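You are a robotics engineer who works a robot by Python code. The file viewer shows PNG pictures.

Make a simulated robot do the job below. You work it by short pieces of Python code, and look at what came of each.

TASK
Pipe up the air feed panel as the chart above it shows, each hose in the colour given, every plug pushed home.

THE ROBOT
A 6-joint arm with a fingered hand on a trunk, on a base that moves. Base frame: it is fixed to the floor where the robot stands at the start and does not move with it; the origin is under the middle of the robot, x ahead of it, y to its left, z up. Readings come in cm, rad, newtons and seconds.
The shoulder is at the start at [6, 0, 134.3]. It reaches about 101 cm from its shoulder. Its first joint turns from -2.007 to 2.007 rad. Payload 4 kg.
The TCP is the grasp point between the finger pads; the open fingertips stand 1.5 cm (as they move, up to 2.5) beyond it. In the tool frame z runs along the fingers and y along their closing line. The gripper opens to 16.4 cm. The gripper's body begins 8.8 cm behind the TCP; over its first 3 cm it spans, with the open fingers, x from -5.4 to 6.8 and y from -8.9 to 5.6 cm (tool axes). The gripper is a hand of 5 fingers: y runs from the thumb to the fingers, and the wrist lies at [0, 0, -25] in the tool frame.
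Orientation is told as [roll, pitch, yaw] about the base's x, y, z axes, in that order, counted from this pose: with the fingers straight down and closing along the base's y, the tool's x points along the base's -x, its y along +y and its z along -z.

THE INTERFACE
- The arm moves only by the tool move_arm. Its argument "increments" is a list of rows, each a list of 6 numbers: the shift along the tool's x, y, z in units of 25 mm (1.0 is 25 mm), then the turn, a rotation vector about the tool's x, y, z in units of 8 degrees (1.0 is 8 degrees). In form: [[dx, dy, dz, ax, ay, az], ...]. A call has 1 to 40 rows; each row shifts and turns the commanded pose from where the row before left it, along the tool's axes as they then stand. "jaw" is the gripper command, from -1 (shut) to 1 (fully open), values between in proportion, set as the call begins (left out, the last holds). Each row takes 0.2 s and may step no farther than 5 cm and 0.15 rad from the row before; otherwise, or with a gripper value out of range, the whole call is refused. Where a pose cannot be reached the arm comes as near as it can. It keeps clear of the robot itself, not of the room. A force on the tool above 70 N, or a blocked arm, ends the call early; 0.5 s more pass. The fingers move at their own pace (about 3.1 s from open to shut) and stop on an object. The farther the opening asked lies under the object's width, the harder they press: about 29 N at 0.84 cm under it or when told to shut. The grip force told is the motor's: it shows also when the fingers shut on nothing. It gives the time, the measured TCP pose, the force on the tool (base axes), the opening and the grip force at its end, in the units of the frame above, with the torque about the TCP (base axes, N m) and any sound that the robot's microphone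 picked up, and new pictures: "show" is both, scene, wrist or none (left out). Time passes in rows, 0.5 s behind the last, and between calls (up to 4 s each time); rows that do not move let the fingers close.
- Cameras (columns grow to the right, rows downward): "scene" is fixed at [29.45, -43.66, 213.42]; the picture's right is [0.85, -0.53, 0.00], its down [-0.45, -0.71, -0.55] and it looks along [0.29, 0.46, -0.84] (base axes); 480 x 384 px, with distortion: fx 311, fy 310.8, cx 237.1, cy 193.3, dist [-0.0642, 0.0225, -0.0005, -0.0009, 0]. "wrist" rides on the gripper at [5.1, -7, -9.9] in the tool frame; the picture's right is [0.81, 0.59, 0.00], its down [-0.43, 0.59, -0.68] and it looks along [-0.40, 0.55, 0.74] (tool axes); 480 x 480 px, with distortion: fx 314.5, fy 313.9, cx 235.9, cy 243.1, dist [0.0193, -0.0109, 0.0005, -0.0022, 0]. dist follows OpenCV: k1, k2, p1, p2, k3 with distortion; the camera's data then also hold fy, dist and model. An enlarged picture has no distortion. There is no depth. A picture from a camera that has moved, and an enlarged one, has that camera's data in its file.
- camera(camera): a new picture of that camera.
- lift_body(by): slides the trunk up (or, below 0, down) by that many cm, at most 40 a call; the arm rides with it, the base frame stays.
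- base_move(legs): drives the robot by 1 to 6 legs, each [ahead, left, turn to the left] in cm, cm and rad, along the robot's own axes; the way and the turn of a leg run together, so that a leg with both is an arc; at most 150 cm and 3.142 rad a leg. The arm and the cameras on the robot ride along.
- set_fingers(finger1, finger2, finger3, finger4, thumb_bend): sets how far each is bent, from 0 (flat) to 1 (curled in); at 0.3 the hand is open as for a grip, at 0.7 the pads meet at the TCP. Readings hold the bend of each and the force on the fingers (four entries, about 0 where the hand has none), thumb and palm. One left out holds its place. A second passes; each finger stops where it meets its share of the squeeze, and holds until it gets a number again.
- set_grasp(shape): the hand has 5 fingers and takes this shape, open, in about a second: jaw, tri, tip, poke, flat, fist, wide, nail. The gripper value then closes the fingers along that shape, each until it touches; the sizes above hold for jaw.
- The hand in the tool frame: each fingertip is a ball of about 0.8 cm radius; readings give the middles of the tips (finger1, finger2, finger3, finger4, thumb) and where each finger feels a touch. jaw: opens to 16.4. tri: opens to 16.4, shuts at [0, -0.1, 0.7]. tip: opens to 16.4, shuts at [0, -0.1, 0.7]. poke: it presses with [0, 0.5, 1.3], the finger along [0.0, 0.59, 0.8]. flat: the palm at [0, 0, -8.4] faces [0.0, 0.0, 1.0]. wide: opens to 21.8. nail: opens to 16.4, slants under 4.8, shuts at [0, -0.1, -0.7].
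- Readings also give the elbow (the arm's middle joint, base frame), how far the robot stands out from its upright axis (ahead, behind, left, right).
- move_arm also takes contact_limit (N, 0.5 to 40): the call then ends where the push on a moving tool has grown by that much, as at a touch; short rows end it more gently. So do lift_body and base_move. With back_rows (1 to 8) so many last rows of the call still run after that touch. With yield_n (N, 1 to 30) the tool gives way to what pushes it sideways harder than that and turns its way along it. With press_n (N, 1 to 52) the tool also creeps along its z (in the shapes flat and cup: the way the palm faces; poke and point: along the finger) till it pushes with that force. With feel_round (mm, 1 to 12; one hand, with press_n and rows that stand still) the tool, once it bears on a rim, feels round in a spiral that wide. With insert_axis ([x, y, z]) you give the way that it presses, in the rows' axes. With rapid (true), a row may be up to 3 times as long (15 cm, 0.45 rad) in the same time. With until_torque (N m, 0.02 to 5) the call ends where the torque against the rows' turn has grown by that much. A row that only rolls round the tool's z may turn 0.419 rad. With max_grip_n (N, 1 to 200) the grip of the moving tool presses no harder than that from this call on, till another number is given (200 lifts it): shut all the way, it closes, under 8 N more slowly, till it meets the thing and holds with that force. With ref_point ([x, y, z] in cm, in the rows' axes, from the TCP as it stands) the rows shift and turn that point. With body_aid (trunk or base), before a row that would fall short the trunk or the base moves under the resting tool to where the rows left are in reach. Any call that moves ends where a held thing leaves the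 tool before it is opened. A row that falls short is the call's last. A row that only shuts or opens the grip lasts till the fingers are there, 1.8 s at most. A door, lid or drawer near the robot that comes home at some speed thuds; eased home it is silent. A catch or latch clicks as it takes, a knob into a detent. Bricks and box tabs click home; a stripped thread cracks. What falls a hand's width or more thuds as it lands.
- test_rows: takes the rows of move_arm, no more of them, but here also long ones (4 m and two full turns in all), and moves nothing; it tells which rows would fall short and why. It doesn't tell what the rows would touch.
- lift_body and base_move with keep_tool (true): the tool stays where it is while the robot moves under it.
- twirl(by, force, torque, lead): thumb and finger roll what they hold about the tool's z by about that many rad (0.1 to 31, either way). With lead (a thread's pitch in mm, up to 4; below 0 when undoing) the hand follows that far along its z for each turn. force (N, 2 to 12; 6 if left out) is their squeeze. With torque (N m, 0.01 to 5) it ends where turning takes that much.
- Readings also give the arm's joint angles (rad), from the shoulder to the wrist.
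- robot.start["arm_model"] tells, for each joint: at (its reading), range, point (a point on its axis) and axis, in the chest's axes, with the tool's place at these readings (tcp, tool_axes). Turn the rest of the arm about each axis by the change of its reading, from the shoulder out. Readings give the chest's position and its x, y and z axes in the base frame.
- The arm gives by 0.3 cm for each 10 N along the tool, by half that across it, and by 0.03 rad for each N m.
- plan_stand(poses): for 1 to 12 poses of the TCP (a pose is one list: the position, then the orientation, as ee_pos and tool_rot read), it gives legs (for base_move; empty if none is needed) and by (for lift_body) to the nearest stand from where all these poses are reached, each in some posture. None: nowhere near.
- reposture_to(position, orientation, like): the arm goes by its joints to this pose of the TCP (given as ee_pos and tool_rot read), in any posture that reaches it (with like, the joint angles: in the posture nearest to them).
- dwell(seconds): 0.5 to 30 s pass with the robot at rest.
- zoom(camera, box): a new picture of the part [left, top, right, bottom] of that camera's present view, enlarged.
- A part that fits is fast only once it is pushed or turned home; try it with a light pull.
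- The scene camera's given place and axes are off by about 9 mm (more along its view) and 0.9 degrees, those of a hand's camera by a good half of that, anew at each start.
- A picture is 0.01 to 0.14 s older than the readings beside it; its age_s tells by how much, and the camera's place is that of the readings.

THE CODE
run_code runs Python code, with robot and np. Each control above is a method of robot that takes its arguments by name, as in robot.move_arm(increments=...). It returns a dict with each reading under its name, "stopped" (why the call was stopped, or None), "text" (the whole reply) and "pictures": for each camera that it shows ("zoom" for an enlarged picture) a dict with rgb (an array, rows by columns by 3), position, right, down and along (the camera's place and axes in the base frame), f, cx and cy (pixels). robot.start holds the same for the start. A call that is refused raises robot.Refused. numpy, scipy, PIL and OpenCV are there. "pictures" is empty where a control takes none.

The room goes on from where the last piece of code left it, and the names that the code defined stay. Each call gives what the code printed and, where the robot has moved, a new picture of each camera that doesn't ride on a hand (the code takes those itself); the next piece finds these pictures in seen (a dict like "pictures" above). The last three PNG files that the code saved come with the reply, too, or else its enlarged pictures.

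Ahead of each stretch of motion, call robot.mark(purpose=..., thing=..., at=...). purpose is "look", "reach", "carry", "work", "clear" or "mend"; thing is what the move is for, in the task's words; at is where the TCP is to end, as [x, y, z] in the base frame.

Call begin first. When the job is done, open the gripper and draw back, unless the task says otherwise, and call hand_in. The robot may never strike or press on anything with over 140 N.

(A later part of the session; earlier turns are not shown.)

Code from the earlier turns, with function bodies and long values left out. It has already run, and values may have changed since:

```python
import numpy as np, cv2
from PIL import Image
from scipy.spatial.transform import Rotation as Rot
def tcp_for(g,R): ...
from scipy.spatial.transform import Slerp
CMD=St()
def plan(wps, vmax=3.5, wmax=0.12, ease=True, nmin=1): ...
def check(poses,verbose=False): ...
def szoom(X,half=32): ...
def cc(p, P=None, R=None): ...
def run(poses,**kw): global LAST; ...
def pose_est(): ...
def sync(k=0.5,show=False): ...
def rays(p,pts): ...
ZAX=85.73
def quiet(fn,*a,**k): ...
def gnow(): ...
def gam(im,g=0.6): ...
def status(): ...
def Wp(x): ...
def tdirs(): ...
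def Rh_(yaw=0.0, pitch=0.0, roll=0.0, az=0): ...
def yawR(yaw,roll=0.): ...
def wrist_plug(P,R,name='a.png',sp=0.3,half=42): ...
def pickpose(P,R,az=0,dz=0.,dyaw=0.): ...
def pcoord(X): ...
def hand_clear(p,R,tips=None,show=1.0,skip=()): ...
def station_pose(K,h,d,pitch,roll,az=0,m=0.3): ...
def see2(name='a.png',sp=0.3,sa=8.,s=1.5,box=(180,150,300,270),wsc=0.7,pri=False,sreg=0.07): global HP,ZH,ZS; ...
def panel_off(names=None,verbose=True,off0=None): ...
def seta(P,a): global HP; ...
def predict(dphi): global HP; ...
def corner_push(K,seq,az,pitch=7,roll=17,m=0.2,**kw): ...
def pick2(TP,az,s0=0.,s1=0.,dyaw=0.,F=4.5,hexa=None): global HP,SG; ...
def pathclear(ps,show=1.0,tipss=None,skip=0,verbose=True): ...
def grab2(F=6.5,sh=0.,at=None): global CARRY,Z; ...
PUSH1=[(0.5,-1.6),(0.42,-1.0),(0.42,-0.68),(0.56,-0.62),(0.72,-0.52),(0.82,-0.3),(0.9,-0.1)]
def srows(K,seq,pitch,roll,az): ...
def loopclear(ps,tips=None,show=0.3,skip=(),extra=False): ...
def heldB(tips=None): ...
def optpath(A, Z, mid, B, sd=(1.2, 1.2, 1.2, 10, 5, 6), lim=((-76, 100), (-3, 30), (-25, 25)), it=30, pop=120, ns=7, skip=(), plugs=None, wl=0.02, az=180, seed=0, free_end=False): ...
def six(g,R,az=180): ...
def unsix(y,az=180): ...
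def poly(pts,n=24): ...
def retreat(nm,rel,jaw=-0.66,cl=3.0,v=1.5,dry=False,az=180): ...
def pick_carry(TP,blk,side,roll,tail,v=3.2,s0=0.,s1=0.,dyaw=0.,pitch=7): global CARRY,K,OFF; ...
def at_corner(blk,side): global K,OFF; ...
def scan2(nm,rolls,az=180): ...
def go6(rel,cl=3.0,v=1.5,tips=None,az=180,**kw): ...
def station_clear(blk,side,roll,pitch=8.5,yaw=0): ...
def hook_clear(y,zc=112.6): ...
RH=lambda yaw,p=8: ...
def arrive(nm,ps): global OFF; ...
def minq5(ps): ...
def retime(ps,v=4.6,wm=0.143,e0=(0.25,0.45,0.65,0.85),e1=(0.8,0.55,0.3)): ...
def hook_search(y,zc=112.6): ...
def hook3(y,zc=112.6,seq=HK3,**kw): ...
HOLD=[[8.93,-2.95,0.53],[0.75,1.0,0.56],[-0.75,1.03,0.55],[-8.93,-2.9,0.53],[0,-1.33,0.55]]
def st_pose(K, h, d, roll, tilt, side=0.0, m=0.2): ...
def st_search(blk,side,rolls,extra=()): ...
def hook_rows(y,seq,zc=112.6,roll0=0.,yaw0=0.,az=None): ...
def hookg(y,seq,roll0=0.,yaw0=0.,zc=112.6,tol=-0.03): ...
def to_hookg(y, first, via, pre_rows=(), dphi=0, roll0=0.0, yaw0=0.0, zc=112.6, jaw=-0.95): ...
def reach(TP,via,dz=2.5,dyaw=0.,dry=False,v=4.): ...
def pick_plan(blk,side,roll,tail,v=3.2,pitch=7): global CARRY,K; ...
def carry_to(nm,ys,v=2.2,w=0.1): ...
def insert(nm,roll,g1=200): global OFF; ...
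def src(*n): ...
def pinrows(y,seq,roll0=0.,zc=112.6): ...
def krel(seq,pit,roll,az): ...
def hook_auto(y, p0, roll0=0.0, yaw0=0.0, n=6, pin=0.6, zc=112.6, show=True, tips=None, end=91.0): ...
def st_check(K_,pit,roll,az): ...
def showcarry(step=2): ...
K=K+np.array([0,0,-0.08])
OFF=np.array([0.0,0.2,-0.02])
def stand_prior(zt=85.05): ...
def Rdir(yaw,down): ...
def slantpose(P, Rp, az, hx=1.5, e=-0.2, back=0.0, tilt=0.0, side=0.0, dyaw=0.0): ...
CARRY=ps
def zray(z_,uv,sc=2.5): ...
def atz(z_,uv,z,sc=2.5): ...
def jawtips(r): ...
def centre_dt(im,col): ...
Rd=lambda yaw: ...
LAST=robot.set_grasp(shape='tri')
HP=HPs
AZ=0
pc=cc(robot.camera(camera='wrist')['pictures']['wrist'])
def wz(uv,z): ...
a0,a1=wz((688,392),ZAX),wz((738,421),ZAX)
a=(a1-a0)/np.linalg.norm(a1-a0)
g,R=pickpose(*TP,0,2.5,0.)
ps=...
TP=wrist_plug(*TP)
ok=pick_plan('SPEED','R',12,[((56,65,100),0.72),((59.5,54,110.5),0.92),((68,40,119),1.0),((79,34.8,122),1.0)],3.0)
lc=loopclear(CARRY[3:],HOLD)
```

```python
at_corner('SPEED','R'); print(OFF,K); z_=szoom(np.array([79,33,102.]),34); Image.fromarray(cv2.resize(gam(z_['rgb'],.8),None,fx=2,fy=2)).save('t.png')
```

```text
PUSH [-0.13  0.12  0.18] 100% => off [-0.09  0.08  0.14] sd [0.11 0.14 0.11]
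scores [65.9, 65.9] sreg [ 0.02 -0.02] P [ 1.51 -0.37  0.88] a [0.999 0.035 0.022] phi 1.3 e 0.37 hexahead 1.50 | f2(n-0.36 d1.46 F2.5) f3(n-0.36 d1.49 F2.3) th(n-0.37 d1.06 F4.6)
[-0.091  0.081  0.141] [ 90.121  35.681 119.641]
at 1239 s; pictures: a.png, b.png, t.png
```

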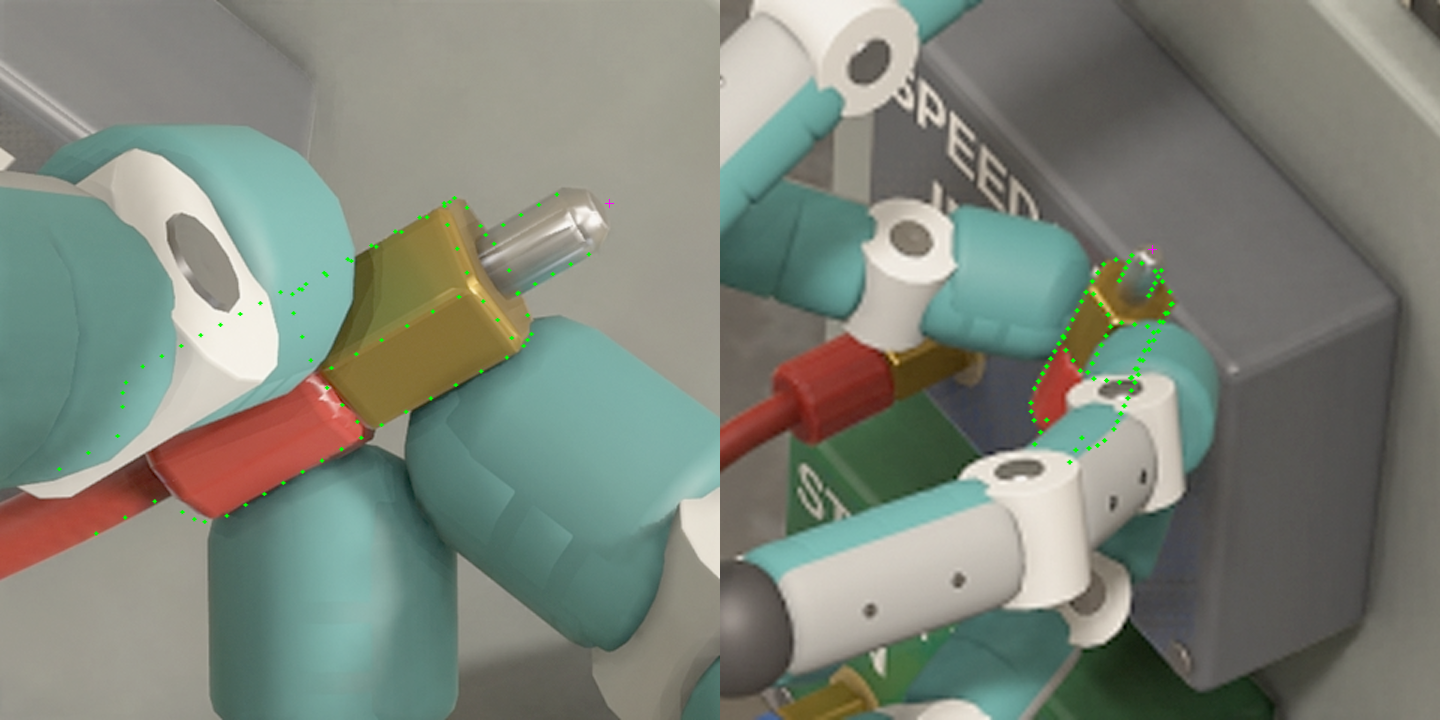

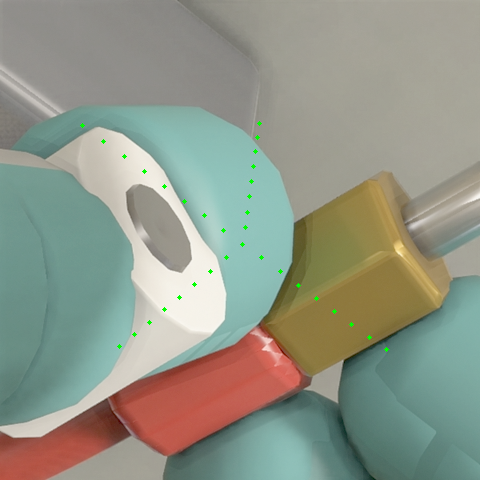

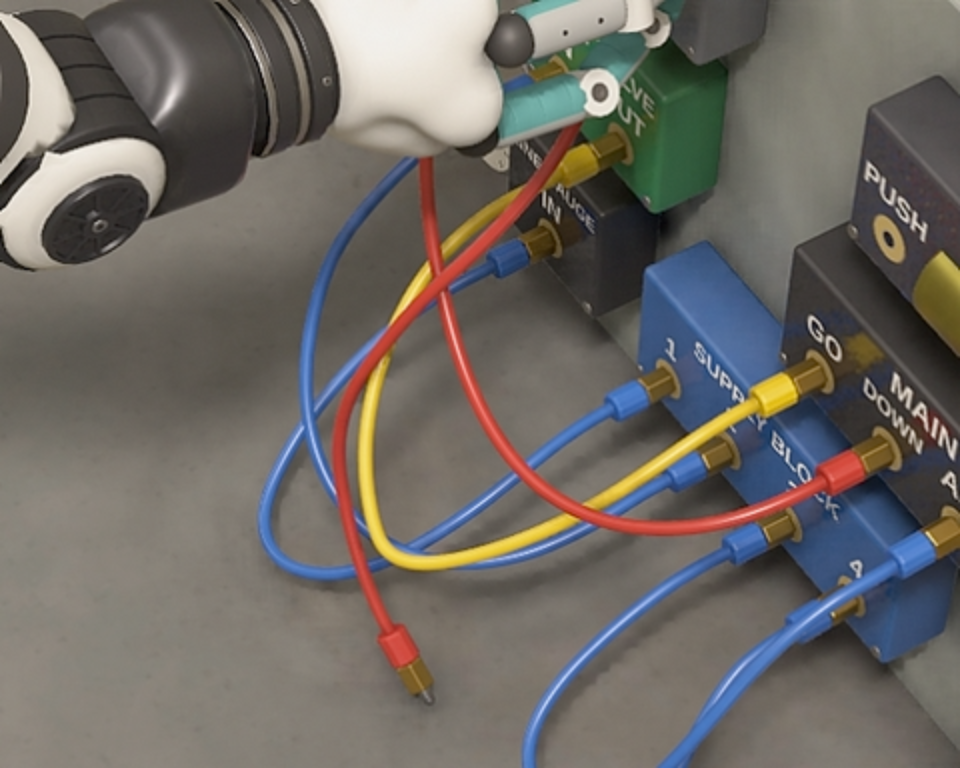

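```python
K=K+np.array([0,0,-0.08])
robot.mark(purpose='work',thing='red hose plug: turn it in the fingers on the block corner',at=list(map(float,K)))
corner_push(K,PUSH1[:6],0,9,12); predict(15); im=see2()
```

```text
t 1240.5 tcp [ 89.34  35.5  120.5 ] F [-2.3 -1.   2.8] ff [0.0, 0.7, 3.9, 0.0, 4.9] w 1.55  
    f2 [0.79 0.78 0.32]>[-0.17 -0.35  0.94] | f3 [-0.8   1.11  0.59]>[-0.04 -0.64  0.06] | th [ 0.01 -1.09  0.43]>[-0.26  0.33  0.19]
scores [47.5, 47.2] sreg [ 0.03 -0.03] P [ 0.99 -0.17  1.75] a [0.779 0.123 0.615] phi 38.3 e 0.42 hexahead 1.56 | f2(n-1.00 d1.47 F0.7) f3(n0.19 d1.55 F3.9) th(n-0.43 d0.83 F4.9)
at 1241 s; pictures: scene, a.png
```

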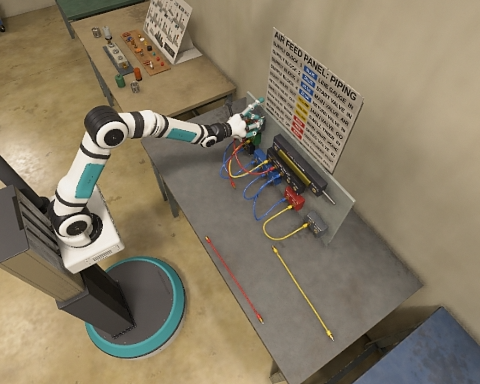

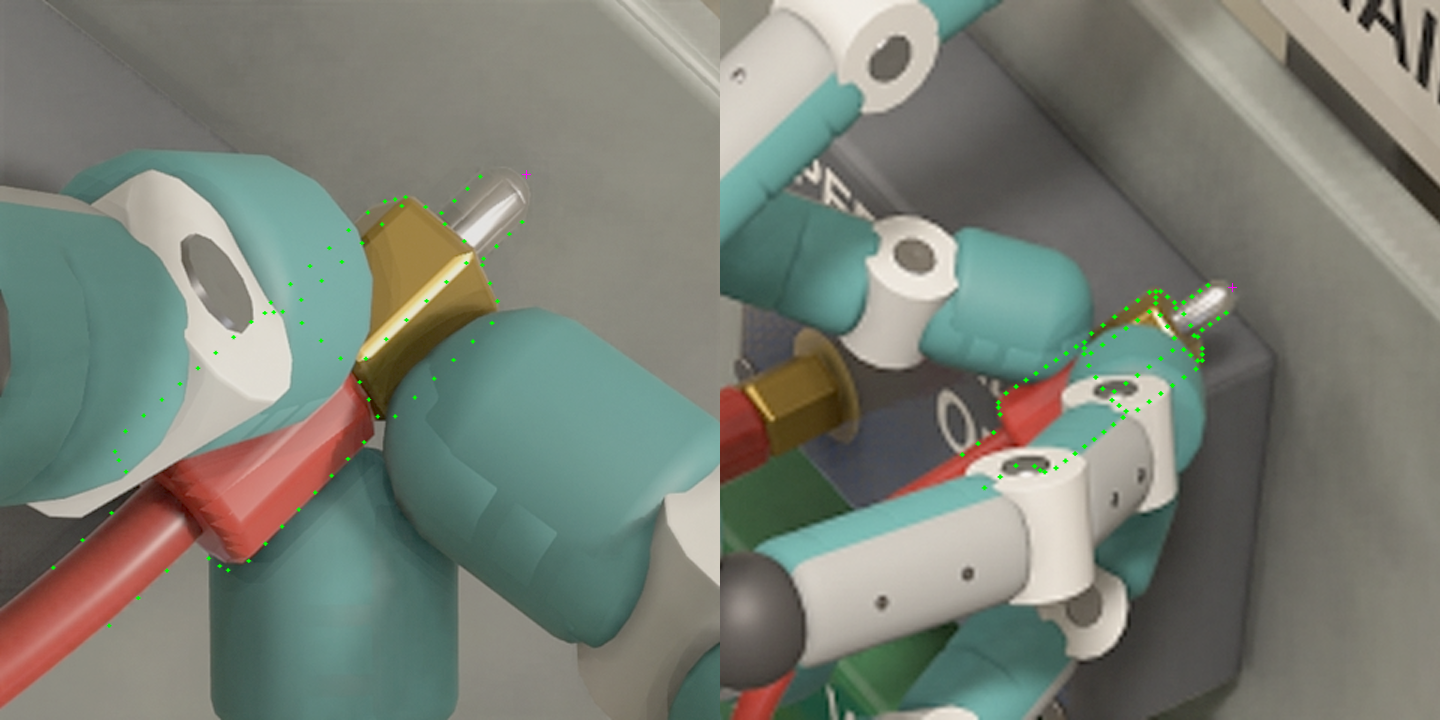

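```python
seq=[(.84,-.12),(.84,.08),(.82,.26)]; ps=srows(K,seq,9.3,13,0); pathclear(ps,0.4,(None,)); quiet(run,ps); status(); tdirs(); predict(14); im=see2()
```

```text
clear {'th-SPEED': (0.13, 2), 'f3-SPEED': (0.26, 2)}
t 1241.6 tcp [ 89.9   35.49 120.41] F [-1.9 -0.5  4.3] ff [0.1, 0.5, 4.0, 0.0, 5.5] w 1.43  
    f2 [0.7  0.68 0.41]>[-0.67 -0.1   0.21] | f3 [-0.85  1.03  0.66]>[ 0.27 -0.55 -0.11] | th [-0.07 -1.16  0.53]>[-0.23  0.25 -0.04]
scores [41.0, 39.5] sreg [ 0.03 -0.13] P [ 0.23 -0.04  2.2 ] a [0.367 0.196 0.909] phi 68.0 e 0.34 hexahead 1.65 | f2(n-1.11 d1.49 F0.5) f3(n0.43 d1.47 F4.0) th(n-0.35 d0.85 F5.5)
at 1242 s; pictures: scene, a.png
```

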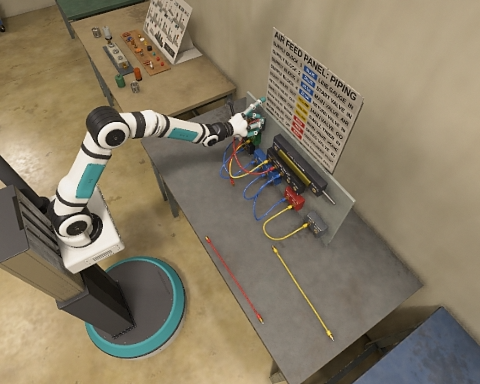

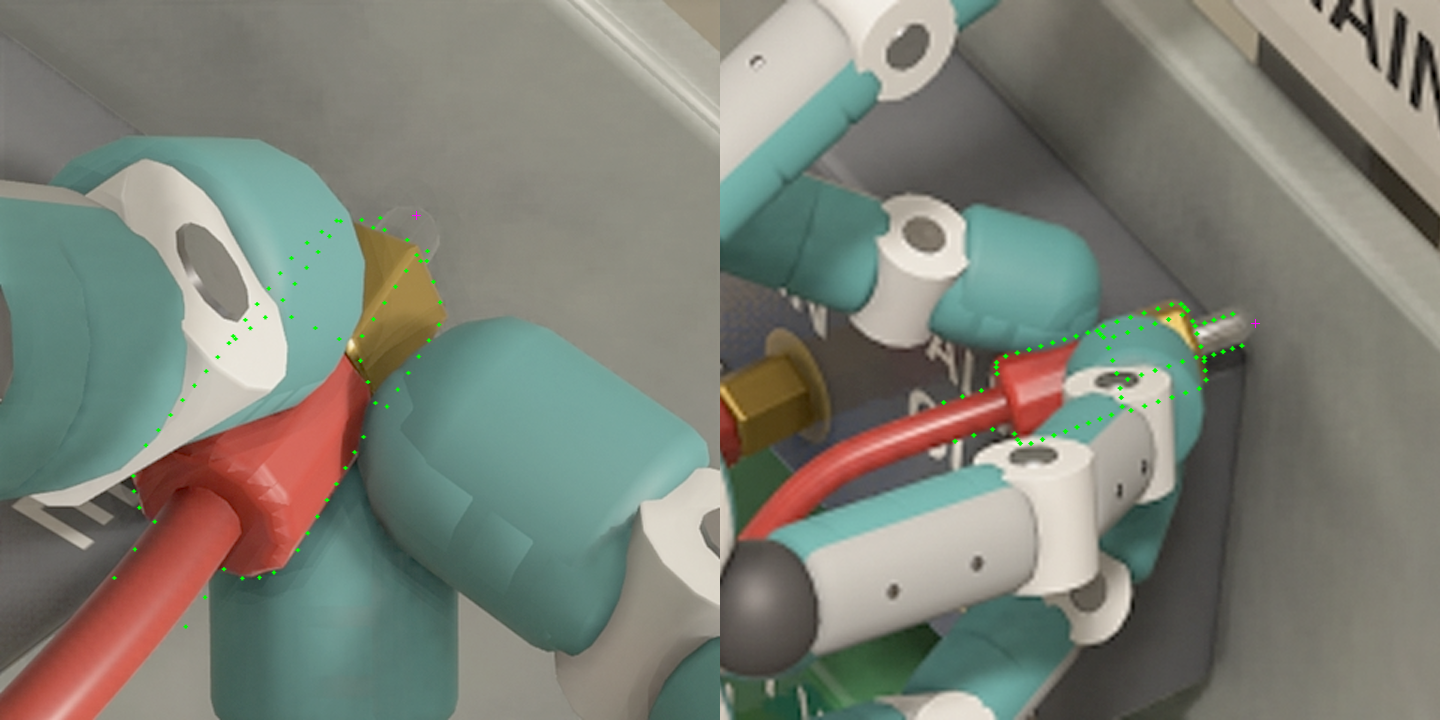

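```python
def srow(h,d,pit,ro,m=0.2): g,R=station_pose(K,h,d,pit,ro,AZ,m); return (tcp_for(g,R),R)
ps=[srow(.75,.29,9.5,14,0.23),srow(.67,.32,9.6,15,0.26)]; pathclear(ps,0.4,(None,)); quiet(run,ps,max_grip_n=5); status(); tdirs(); predict(4); im=see2(sp=.2)
```

```text
clear {'th-SPEED': (-0.06, 1), 'f3-SPEED': (0.07, 1)}
t 1242.6 tcp [ 89.94  35.56 120.26] F [-0.4 -1.7  4.7] ff [0.0, 1.3, 2.4, 0.0, 4.0] w 1.48  
    f2 [0.61 0.7  0.39]>[-0.43 -0.23  0.18] | f3 [-0.77  1.06  0.67]>[ 0.19 -0.55 -0.09] | th [-0.07 -1.16  0.53]>[-0.15  0.3  -0.01]
scores [42.3, 42.3] sreg [ 0.06 -0.14] P [ 0.28 -0.05  2.17] a [0.287 0.183 0.94 ] phi 73.0 e 0.14 hexahead 1.66 | f2(n-0.84 d1.33 F1.3) f3(n0.57 d1.52 F2.4) th(n-0.15 d0.80 F4.0)
at 1243 s; pictures: scene, a.png
```

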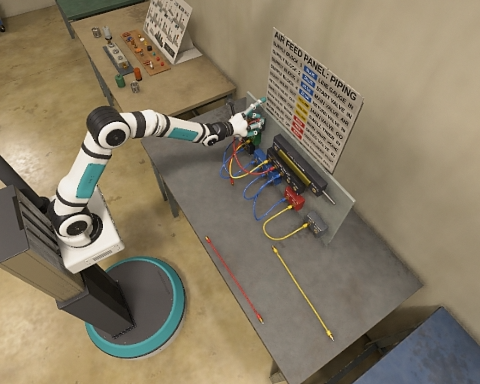

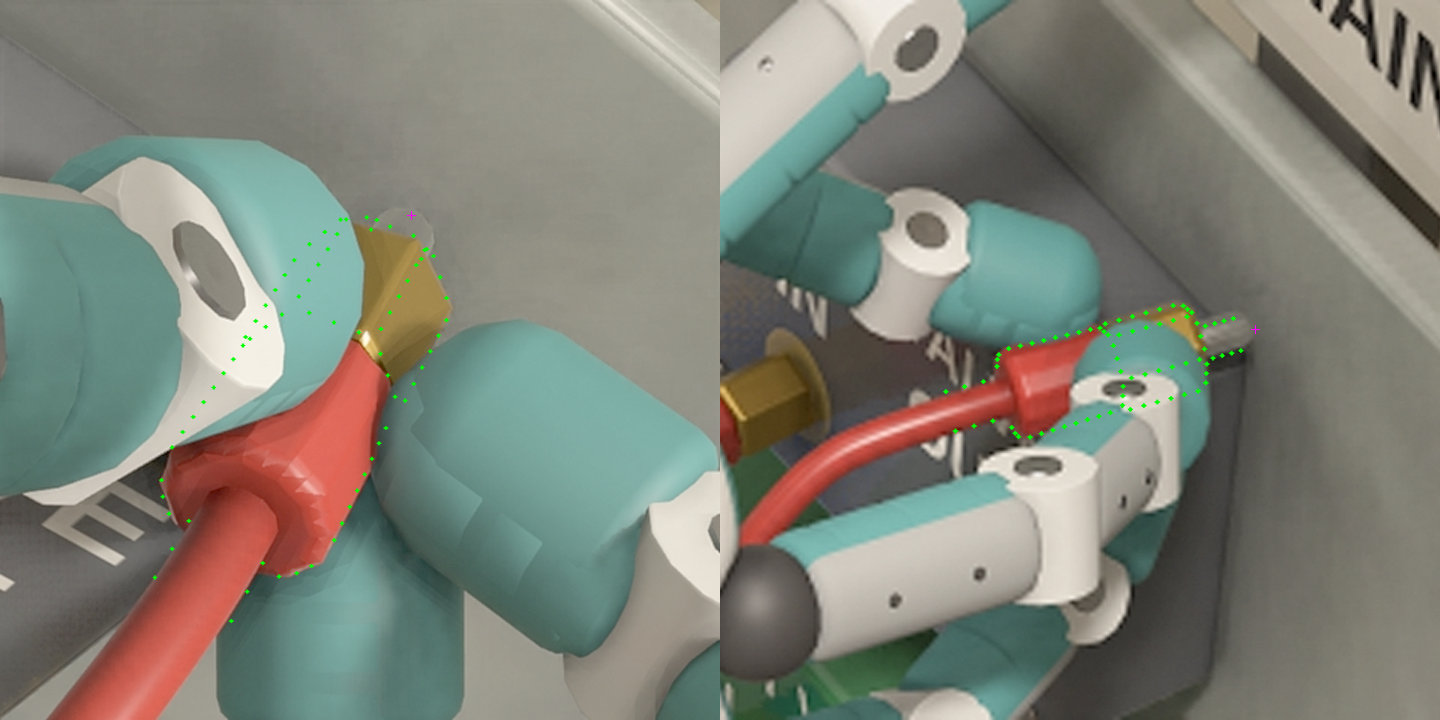

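```python
ps=[srow(.58,.33,9.8,17,0.24),srow(.50,.34,10,19,0.22)]; pathclear(ps,0.4,(None,)); quiet(run,ps); status(); tdirs(); predict(3); im=see2(sp=.2)
```

```text
clear {'th-SPEED': (-0.16, 1), 'f3-SPEED': (0.07, 1)}
t 1245.8 tcp [ 89.93  35.53 120.08] F [ 0.1 -1.1  4.4] ff [0.1, 2.2, 1.9, 0.1, 3.7] w 1.24  
    f2 [0.68 0.66 0.37]>[-0.52 -0.19  0.18] | f3 [-0.77  1.03  0.63]>[ 0.01 -0.57 -0.01] | th [-0.04 -1.42  0.63]>[-0.15  0.55 -0.03]
scores [46.4, 46.4] sreg [ 0.08 -0.16] P [ 0.25 -0.1   2.25] a [0.232 0.194 0.953] phi 76.3 e 0.11 hexahead 1.71 | f2(n-0.86 d1.38 F2.2) f3(n0.61 d1.59 F1.9) th(n-0.10 d0.98 F3.7)
at 1246 s; pictures: scene, a.png
```

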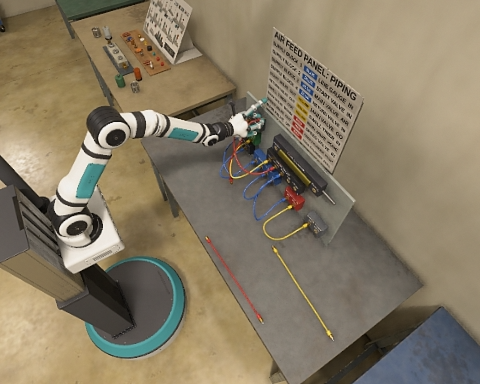

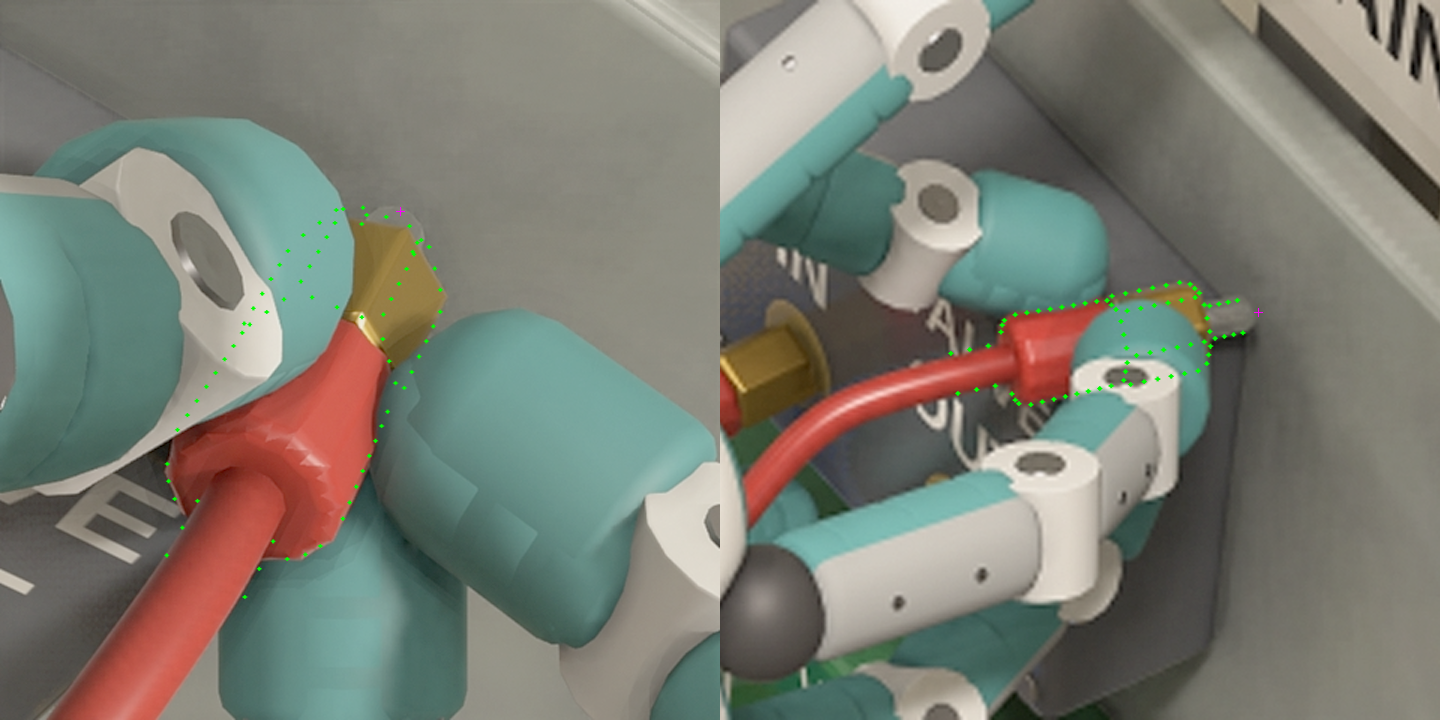

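```python
ps=[srow(.50,.34,10,18,0.1),srow(.50,.34,10,17,0.0)]; pathclear(ps,0.4,(None,)); quiet(run,ps+[ps[-1]],jaw=-1,max_grip_n=10); status(); tdirs(); im=see2(sp=.2)
```

```text
clear {'th-SPEED': (-0.18, 1), 'f3-SPEED': (0.17, 0)}
t 1246.9 tcp [ 89.92  35.34 120.02] F [-0.3  0.5  7.2] ff [0.0, 4.4, 3.7, 0.1, 8.9] w 1.17  
    f2 [0.53 0.67 0.35]>[-0.39 -0.34  0.15] | f3 [-0.77  0.86  0.68]>[ 0.2  -0.44 -0.13] | th [-0.01 -1.35  0.67]>[-0.15  0.46 -0.06]
scores [36.2, 36.1] sreg [ 0.15 -0.2 ] P [ 0.17 -0.3   2.19] a [0.176 0.166 0.97 ] phi 79.7 e 0.05 hexahead 1.59 | f2(n-0.68 d1.42 F4.4) f3(n0.66 d1.56 F3.7) th(n-0.09 d0.79 F8.9)
at 1247 s; pictures: scene, a.png
```

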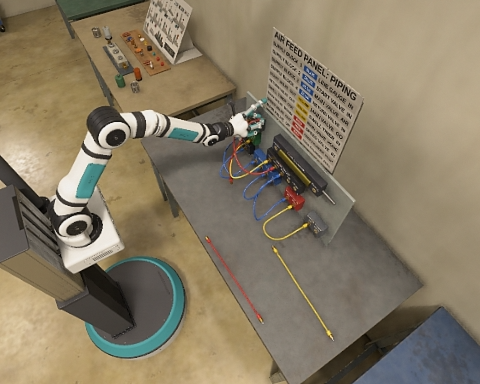

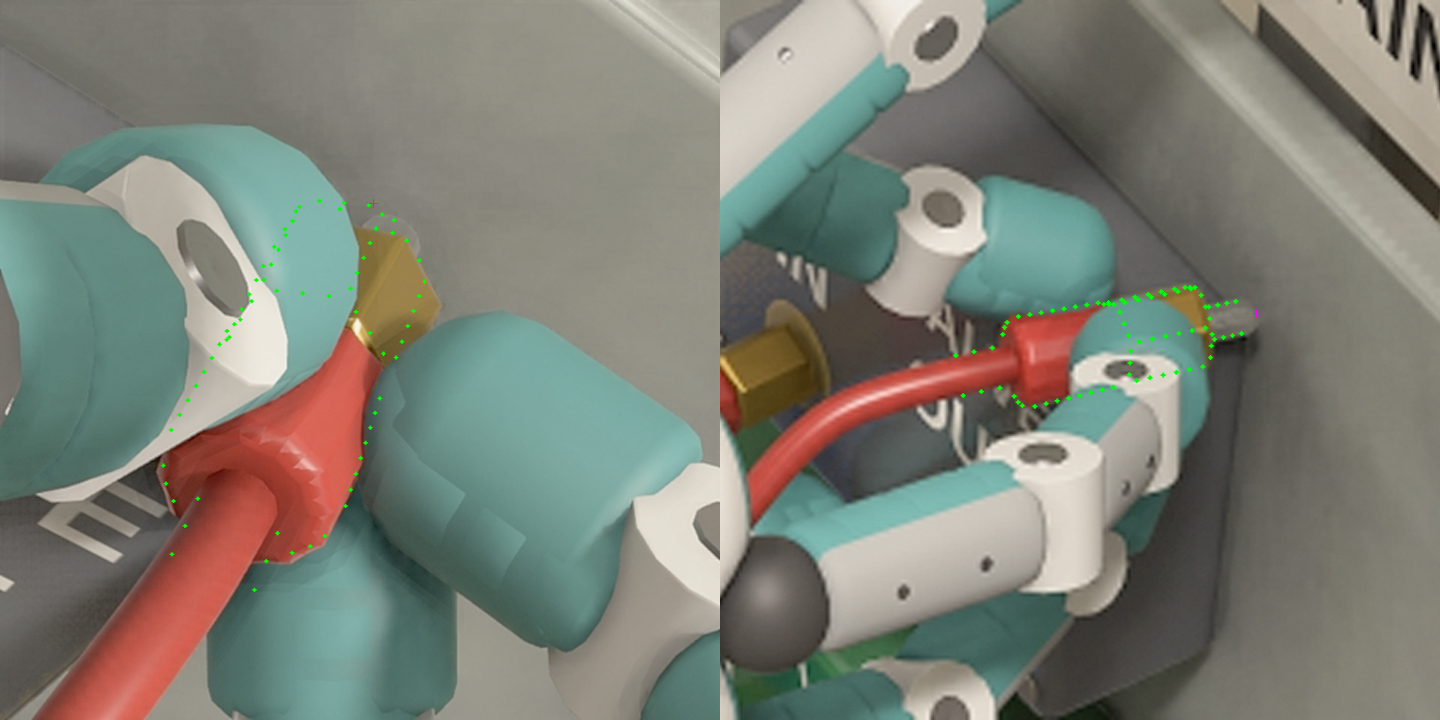

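```python
ps=[srow(.65,.33,10,17,0.0),srow(.85,.3,10,17,0.0)]; quiet(run,ps); status(); tdirs(); im=see2(sp=.2)
```

```text
t 1247.5 tcp [ 89.94  35.24 120.36] F [0.4 0.2 2.9] ff [0.0, 3.5, 3.6, 0.0, 7.4] w 1.17  
    f2 [0.51 0.57 0.28]>[-0.49 -0.27  0.24] | f3 [-0.77  0.86  0.68]>[ 0.13 -0.44  0.01] | th [-0.01 -1.35  0.67]>[-0.23  0.48 -0.13]
scores [46.2, 46.1] sreg [ 0.1  -0.06] P [ 0.16 -0.21  2.18] a [0.23  0.188 0.955] phi 76.4 e 0.15 hexahead 1.60 | f2(n-0.79 d1.35 F3.5) f3(n0.55 d1.47 F3.6) th(n-0.19 d0.86 F7.4)
at 1248 s; pictures: scene, a.png
```

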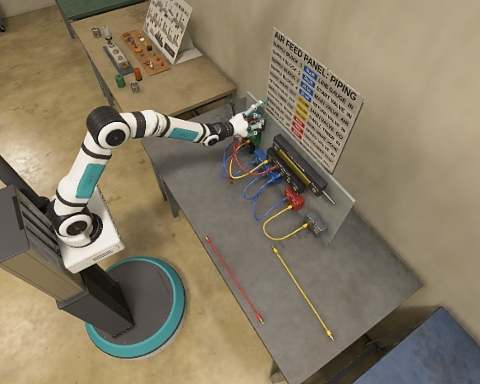

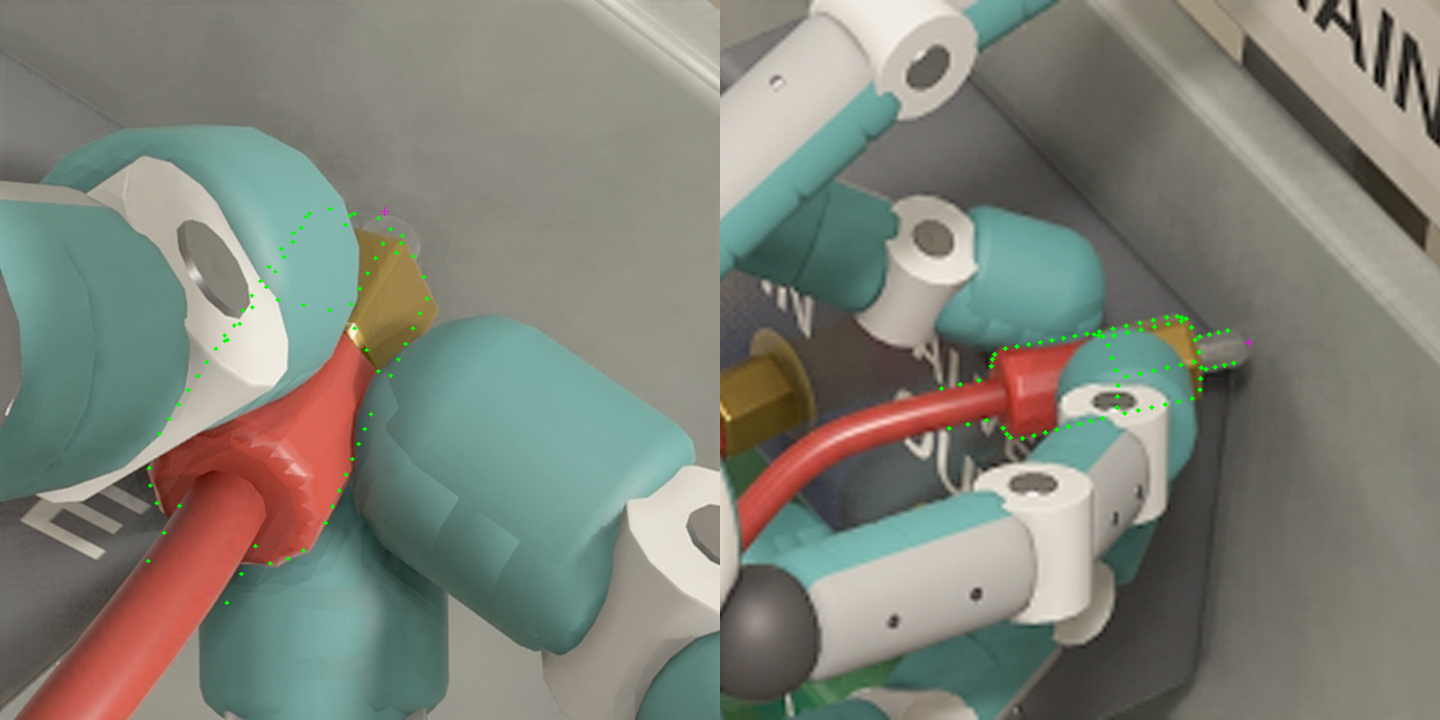

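```python
ps=[srow(.7,.33,10,14.5,0.03),srow(.55,.34,10,12,0.05)]; quiet(run,ps); status()
quiet(run,[ps[-1]]*2,jaw=-0.9,max_grip_n=25); status(); tdirs(); im=see2(sp=.2)
```

```text
t 1248.2 tcp [ 89.94  35.42 120.11] F [-0.6  0.3  6.2] ff [0.0, 4.5, 3.7, 0.0, 9.0] w 1.15  
t 1249.9 tcp [ 89.94  35.42 120.11] F [-0.4  0.3  1.7] ff [0.0, 3.2, 3.1, 0.0, 5.1] w 1.14  
    f2 [0.47 0.72 0.44]>[-0.49 -0.27  0.03] | f3 [-0.9   1.06  0.52]>[ 0.4  -0.49  0.06] | th [-0.01 -1.35  0.67]>[-0.26  0.43 -0.06]
scores [36.2, 36.2] sreg [-0.03  0.01] P [ 0.2  -0.27  1.87] a [0.17  0.234 0.957] phi 80.0 e -0.09 hexahead 1.28 | f2(n-0.51 d1.37 F3.2) f3(n0.85 d1.85 F3.1) th(n0.00 d0.77 F5.1)
at 1250 s; pictures: scene, a.png
```

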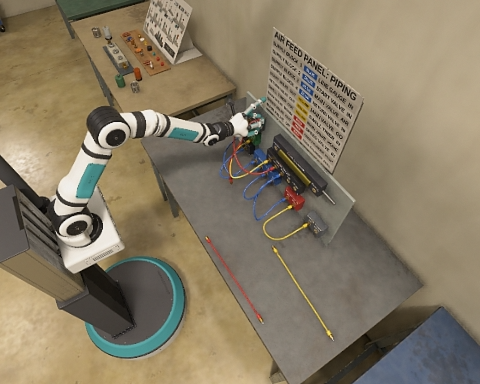

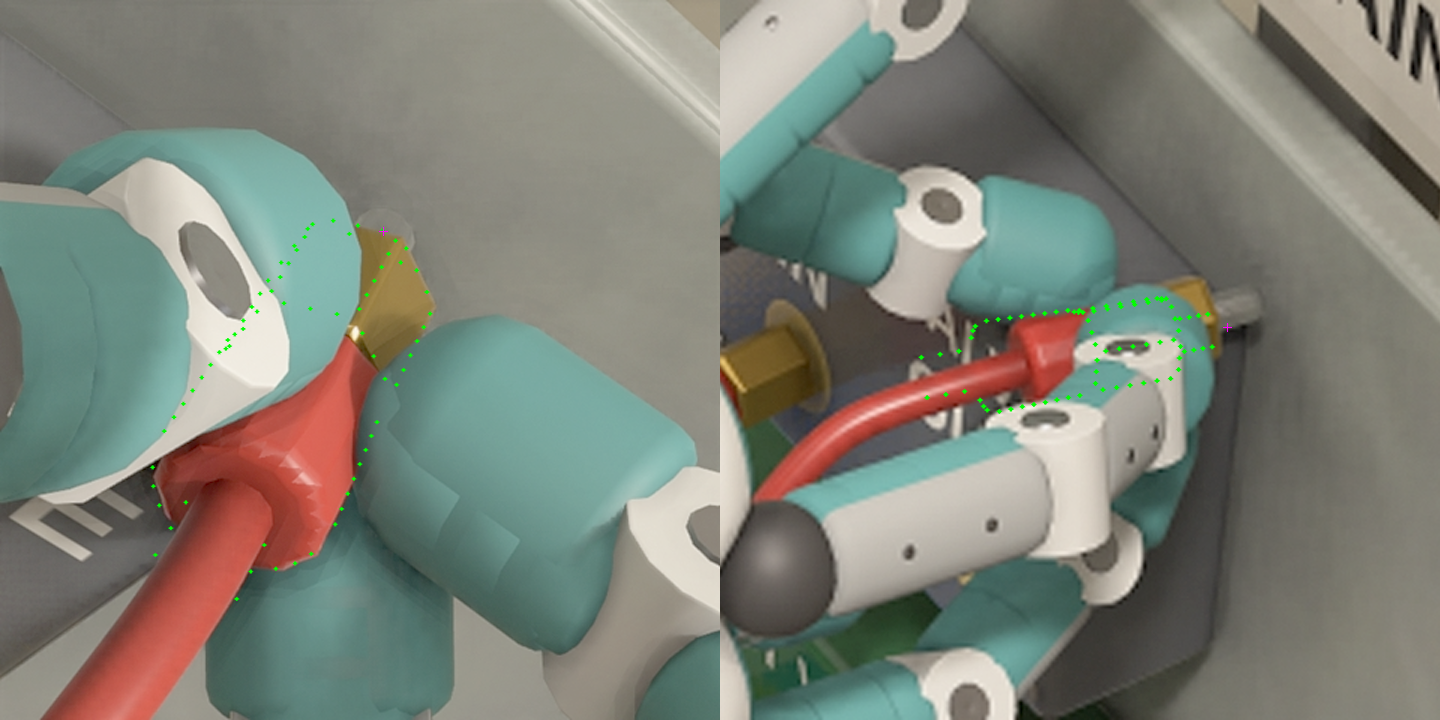

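```python
seta([0.14,-0.2,2.25],[0.2,0.18,0.96]); im=see2(sp=.12,sa=5,sreg=0.1); P,a=HP[0],HP[1][:,0]; print('axis at z=0.5',(P+(0.5-P[2])/a[2]*a).round(2)); print(LAST['text'])
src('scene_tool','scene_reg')
```

```text
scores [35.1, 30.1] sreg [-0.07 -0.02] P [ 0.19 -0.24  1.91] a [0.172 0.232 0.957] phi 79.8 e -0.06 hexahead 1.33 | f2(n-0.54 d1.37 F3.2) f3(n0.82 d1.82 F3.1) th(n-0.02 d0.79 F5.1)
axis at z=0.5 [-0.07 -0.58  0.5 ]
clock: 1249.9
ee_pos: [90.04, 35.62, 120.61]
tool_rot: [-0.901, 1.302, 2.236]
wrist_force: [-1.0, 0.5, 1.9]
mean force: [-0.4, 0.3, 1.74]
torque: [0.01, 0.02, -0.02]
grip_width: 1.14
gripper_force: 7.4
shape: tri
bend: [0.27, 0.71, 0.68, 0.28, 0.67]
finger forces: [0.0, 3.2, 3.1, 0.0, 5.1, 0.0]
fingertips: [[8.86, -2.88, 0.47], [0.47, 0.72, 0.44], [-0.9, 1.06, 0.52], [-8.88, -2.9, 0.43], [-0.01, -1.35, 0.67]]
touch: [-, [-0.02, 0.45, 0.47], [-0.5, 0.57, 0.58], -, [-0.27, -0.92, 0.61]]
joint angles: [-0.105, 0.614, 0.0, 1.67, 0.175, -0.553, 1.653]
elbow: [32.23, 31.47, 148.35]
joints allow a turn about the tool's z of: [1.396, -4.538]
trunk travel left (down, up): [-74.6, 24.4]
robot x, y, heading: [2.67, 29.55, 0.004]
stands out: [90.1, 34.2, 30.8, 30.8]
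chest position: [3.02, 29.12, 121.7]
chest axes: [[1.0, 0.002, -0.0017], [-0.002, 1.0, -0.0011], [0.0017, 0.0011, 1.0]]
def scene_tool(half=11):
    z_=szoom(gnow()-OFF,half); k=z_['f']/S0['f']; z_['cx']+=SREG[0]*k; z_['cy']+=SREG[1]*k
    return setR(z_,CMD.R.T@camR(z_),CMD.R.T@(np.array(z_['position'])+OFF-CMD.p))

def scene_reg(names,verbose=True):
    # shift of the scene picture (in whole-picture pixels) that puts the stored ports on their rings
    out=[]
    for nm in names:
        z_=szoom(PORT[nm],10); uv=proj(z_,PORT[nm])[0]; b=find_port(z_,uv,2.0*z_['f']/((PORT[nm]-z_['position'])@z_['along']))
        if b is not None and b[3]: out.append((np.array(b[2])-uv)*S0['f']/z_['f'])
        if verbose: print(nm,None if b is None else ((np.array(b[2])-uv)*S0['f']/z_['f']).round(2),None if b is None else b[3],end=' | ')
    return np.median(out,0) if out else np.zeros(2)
at 1250 s; pictures: a.png
```

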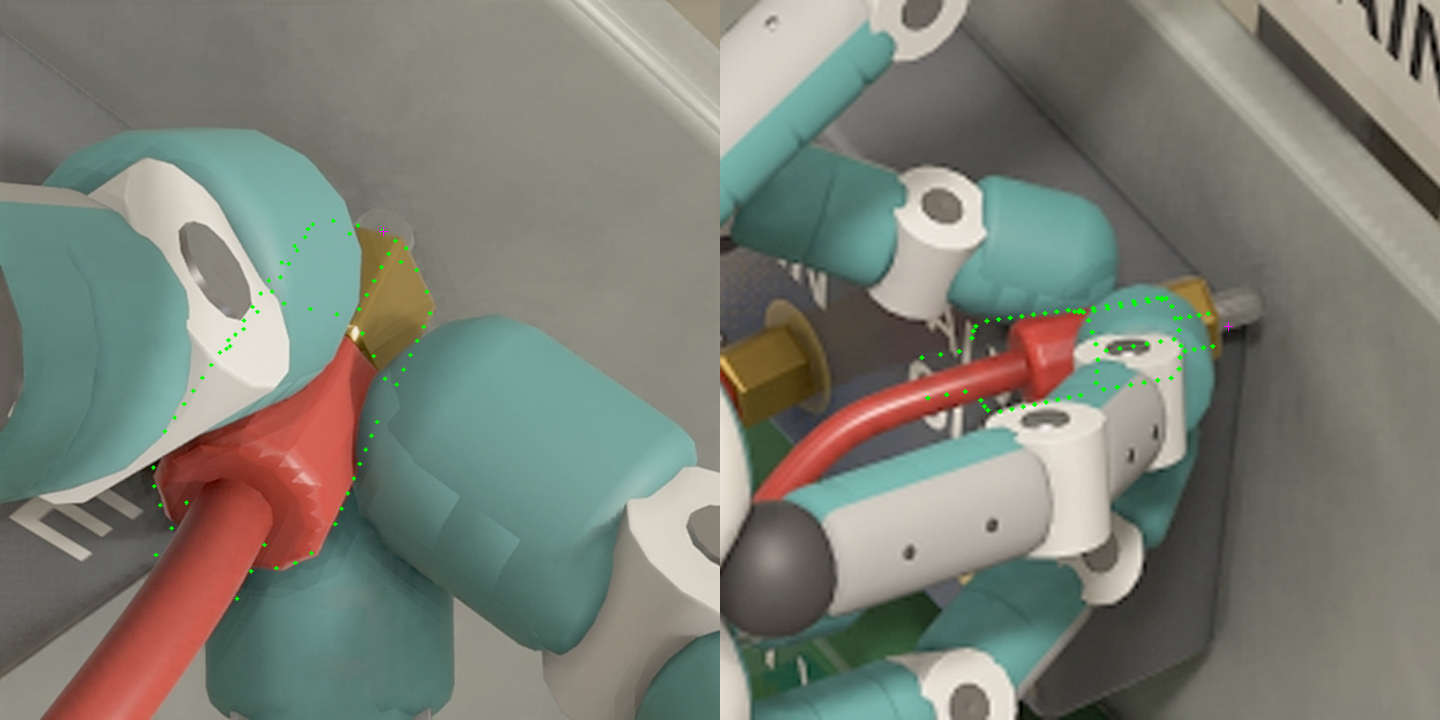

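```python
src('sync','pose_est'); print(pose_est()); sync(1.0); print(CMD.p, six(gnow(),CMD.R,0))
OFF=panel_off()
seta([0.14,-0.2,2.2],[0.2,0.18,0.96]); im=see2(sp=.12,sa=5,sreg=0.1); P,a=HP[0],HP[1][:,0]; print('axis at z=0.5',(P+(0.5-P[2])/a[2]*a).round(2)); print(hand_clear(CMD.p-OFF,CMD.R,None,0.6))
for s_ in (0,0.7,1.35,2.0,2.9): print(s_,pcoord(Wp(P-s_*a)-OFF)[0].round(2))
```

```text
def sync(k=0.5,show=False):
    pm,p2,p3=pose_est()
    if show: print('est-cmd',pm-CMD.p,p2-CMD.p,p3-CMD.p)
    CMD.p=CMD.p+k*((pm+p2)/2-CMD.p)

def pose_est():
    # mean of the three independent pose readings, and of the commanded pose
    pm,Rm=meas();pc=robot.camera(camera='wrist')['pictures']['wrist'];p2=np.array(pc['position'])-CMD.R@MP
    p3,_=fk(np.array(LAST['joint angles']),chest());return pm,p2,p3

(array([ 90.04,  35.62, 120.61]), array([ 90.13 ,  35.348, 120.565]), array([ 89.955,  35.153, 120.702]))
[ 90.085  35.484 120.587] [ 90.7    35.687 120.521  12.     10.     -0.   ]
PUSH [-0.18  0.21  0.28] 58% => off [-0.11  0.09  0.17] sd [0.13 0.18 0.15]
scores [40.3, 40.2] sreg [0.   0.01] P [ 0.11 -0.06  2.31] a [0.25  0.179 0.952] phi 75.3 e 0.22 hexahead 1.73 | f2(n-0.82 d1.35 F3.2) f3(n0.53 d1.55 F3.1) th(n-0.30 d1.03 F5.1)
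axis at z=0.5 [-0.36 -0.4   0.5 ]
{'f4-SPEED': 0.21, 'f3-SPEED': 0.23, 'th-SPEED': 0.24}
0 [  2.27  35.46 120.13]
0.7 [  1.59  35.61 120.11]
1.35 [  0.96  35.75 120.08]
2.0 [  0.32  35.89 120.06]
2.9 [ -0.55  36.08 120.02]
at 1250 s; pictures: a.png
```

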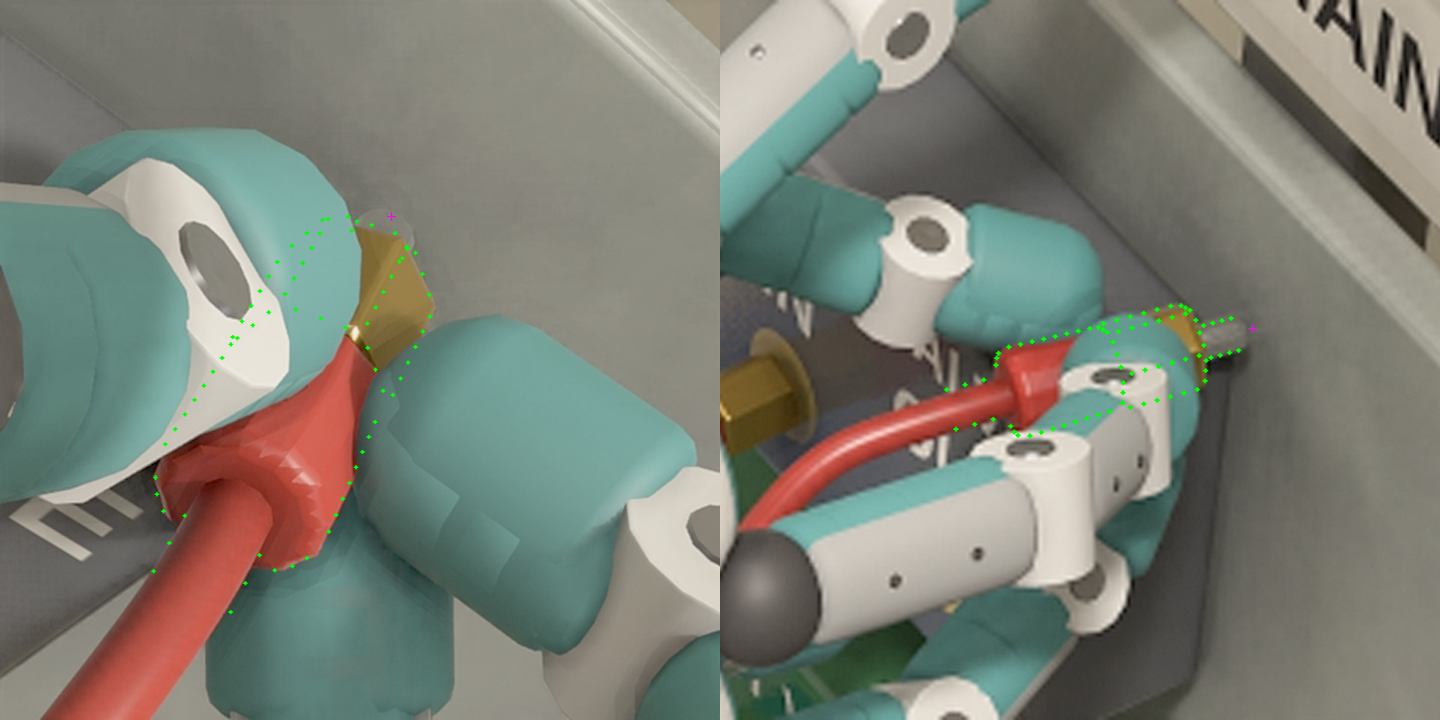

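```python
g0=gnow(); ps=[]
for dz,ro,dy in ((-0.25,14,0),(-0.5,16.5,-0.03),(-0.7,18,-0.05)):
    R=Rh_(pitch=10,roll=ro,az=0); ps.append((tcp_for(g0+[0,dy,dz],R),R))
quiet(run,ps,max_grip_n=3); status(); tdirs(); print('meas-cmd',[(x-CMD.p).round(2) for x in pose_est()])
def seem(**kw):
    # fit with the hand where it is measured (it gives under load)
    p0=CMD.p.copy(); pm,p2,p3=pose_est(); CMD.p=(pm+p2+p3)/3
    try: im=see2(**kw); P,a=HP[0],HP[1][:,0]; print('axis at z=0.5',(P+(0.5-P[2])/a[2]*a).round(2),hand_clear(CMD.p-OFF,CMD.R,None,0.4))
    finally: CMD.p=p0
seem(sp=.15,sa=5,sreg=0.1)
```

```text
t 1251.3 tcp [ 90.08  35.44 119.87] F [ 0.2 -1.6  7.6] ff [0.0, 2.9, 0.0, 0.0, 7.1] w 1.1  
    f2 [0.89 1.04 0.52]>[-0.42 -0.45  0.03] | f3 [-0.59  0.81  0.49]>None | th [-0.01 -1.41  0.69]>[-0.3   0.34  0.06]
meas-cmd [array([-0.17, -0.08, -0.09]), array([-0.36, -0.29, -0.21]), array([-0.24, -0.44, -0.  ])]
scores [58.7, 58.7] sreg [ 0.03 -0.08] P [ 0.9  -0.32  2.32] a [0.209 0.032 0.977] phi 77.9 e -0.45 hexahead 1.86 | f2(n-0.37 d1.46 F2.9) f3(n1.07 d1.61 F0.0) th(n0.55 d1.17 F7.1)
axis at z=0.5 [ 0.51 -0.38  0.5 ] {'th-SPEED': -0.43, 'f3-SPEED': 0.28}
at 1251 s; pictures: scene, a.png
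```

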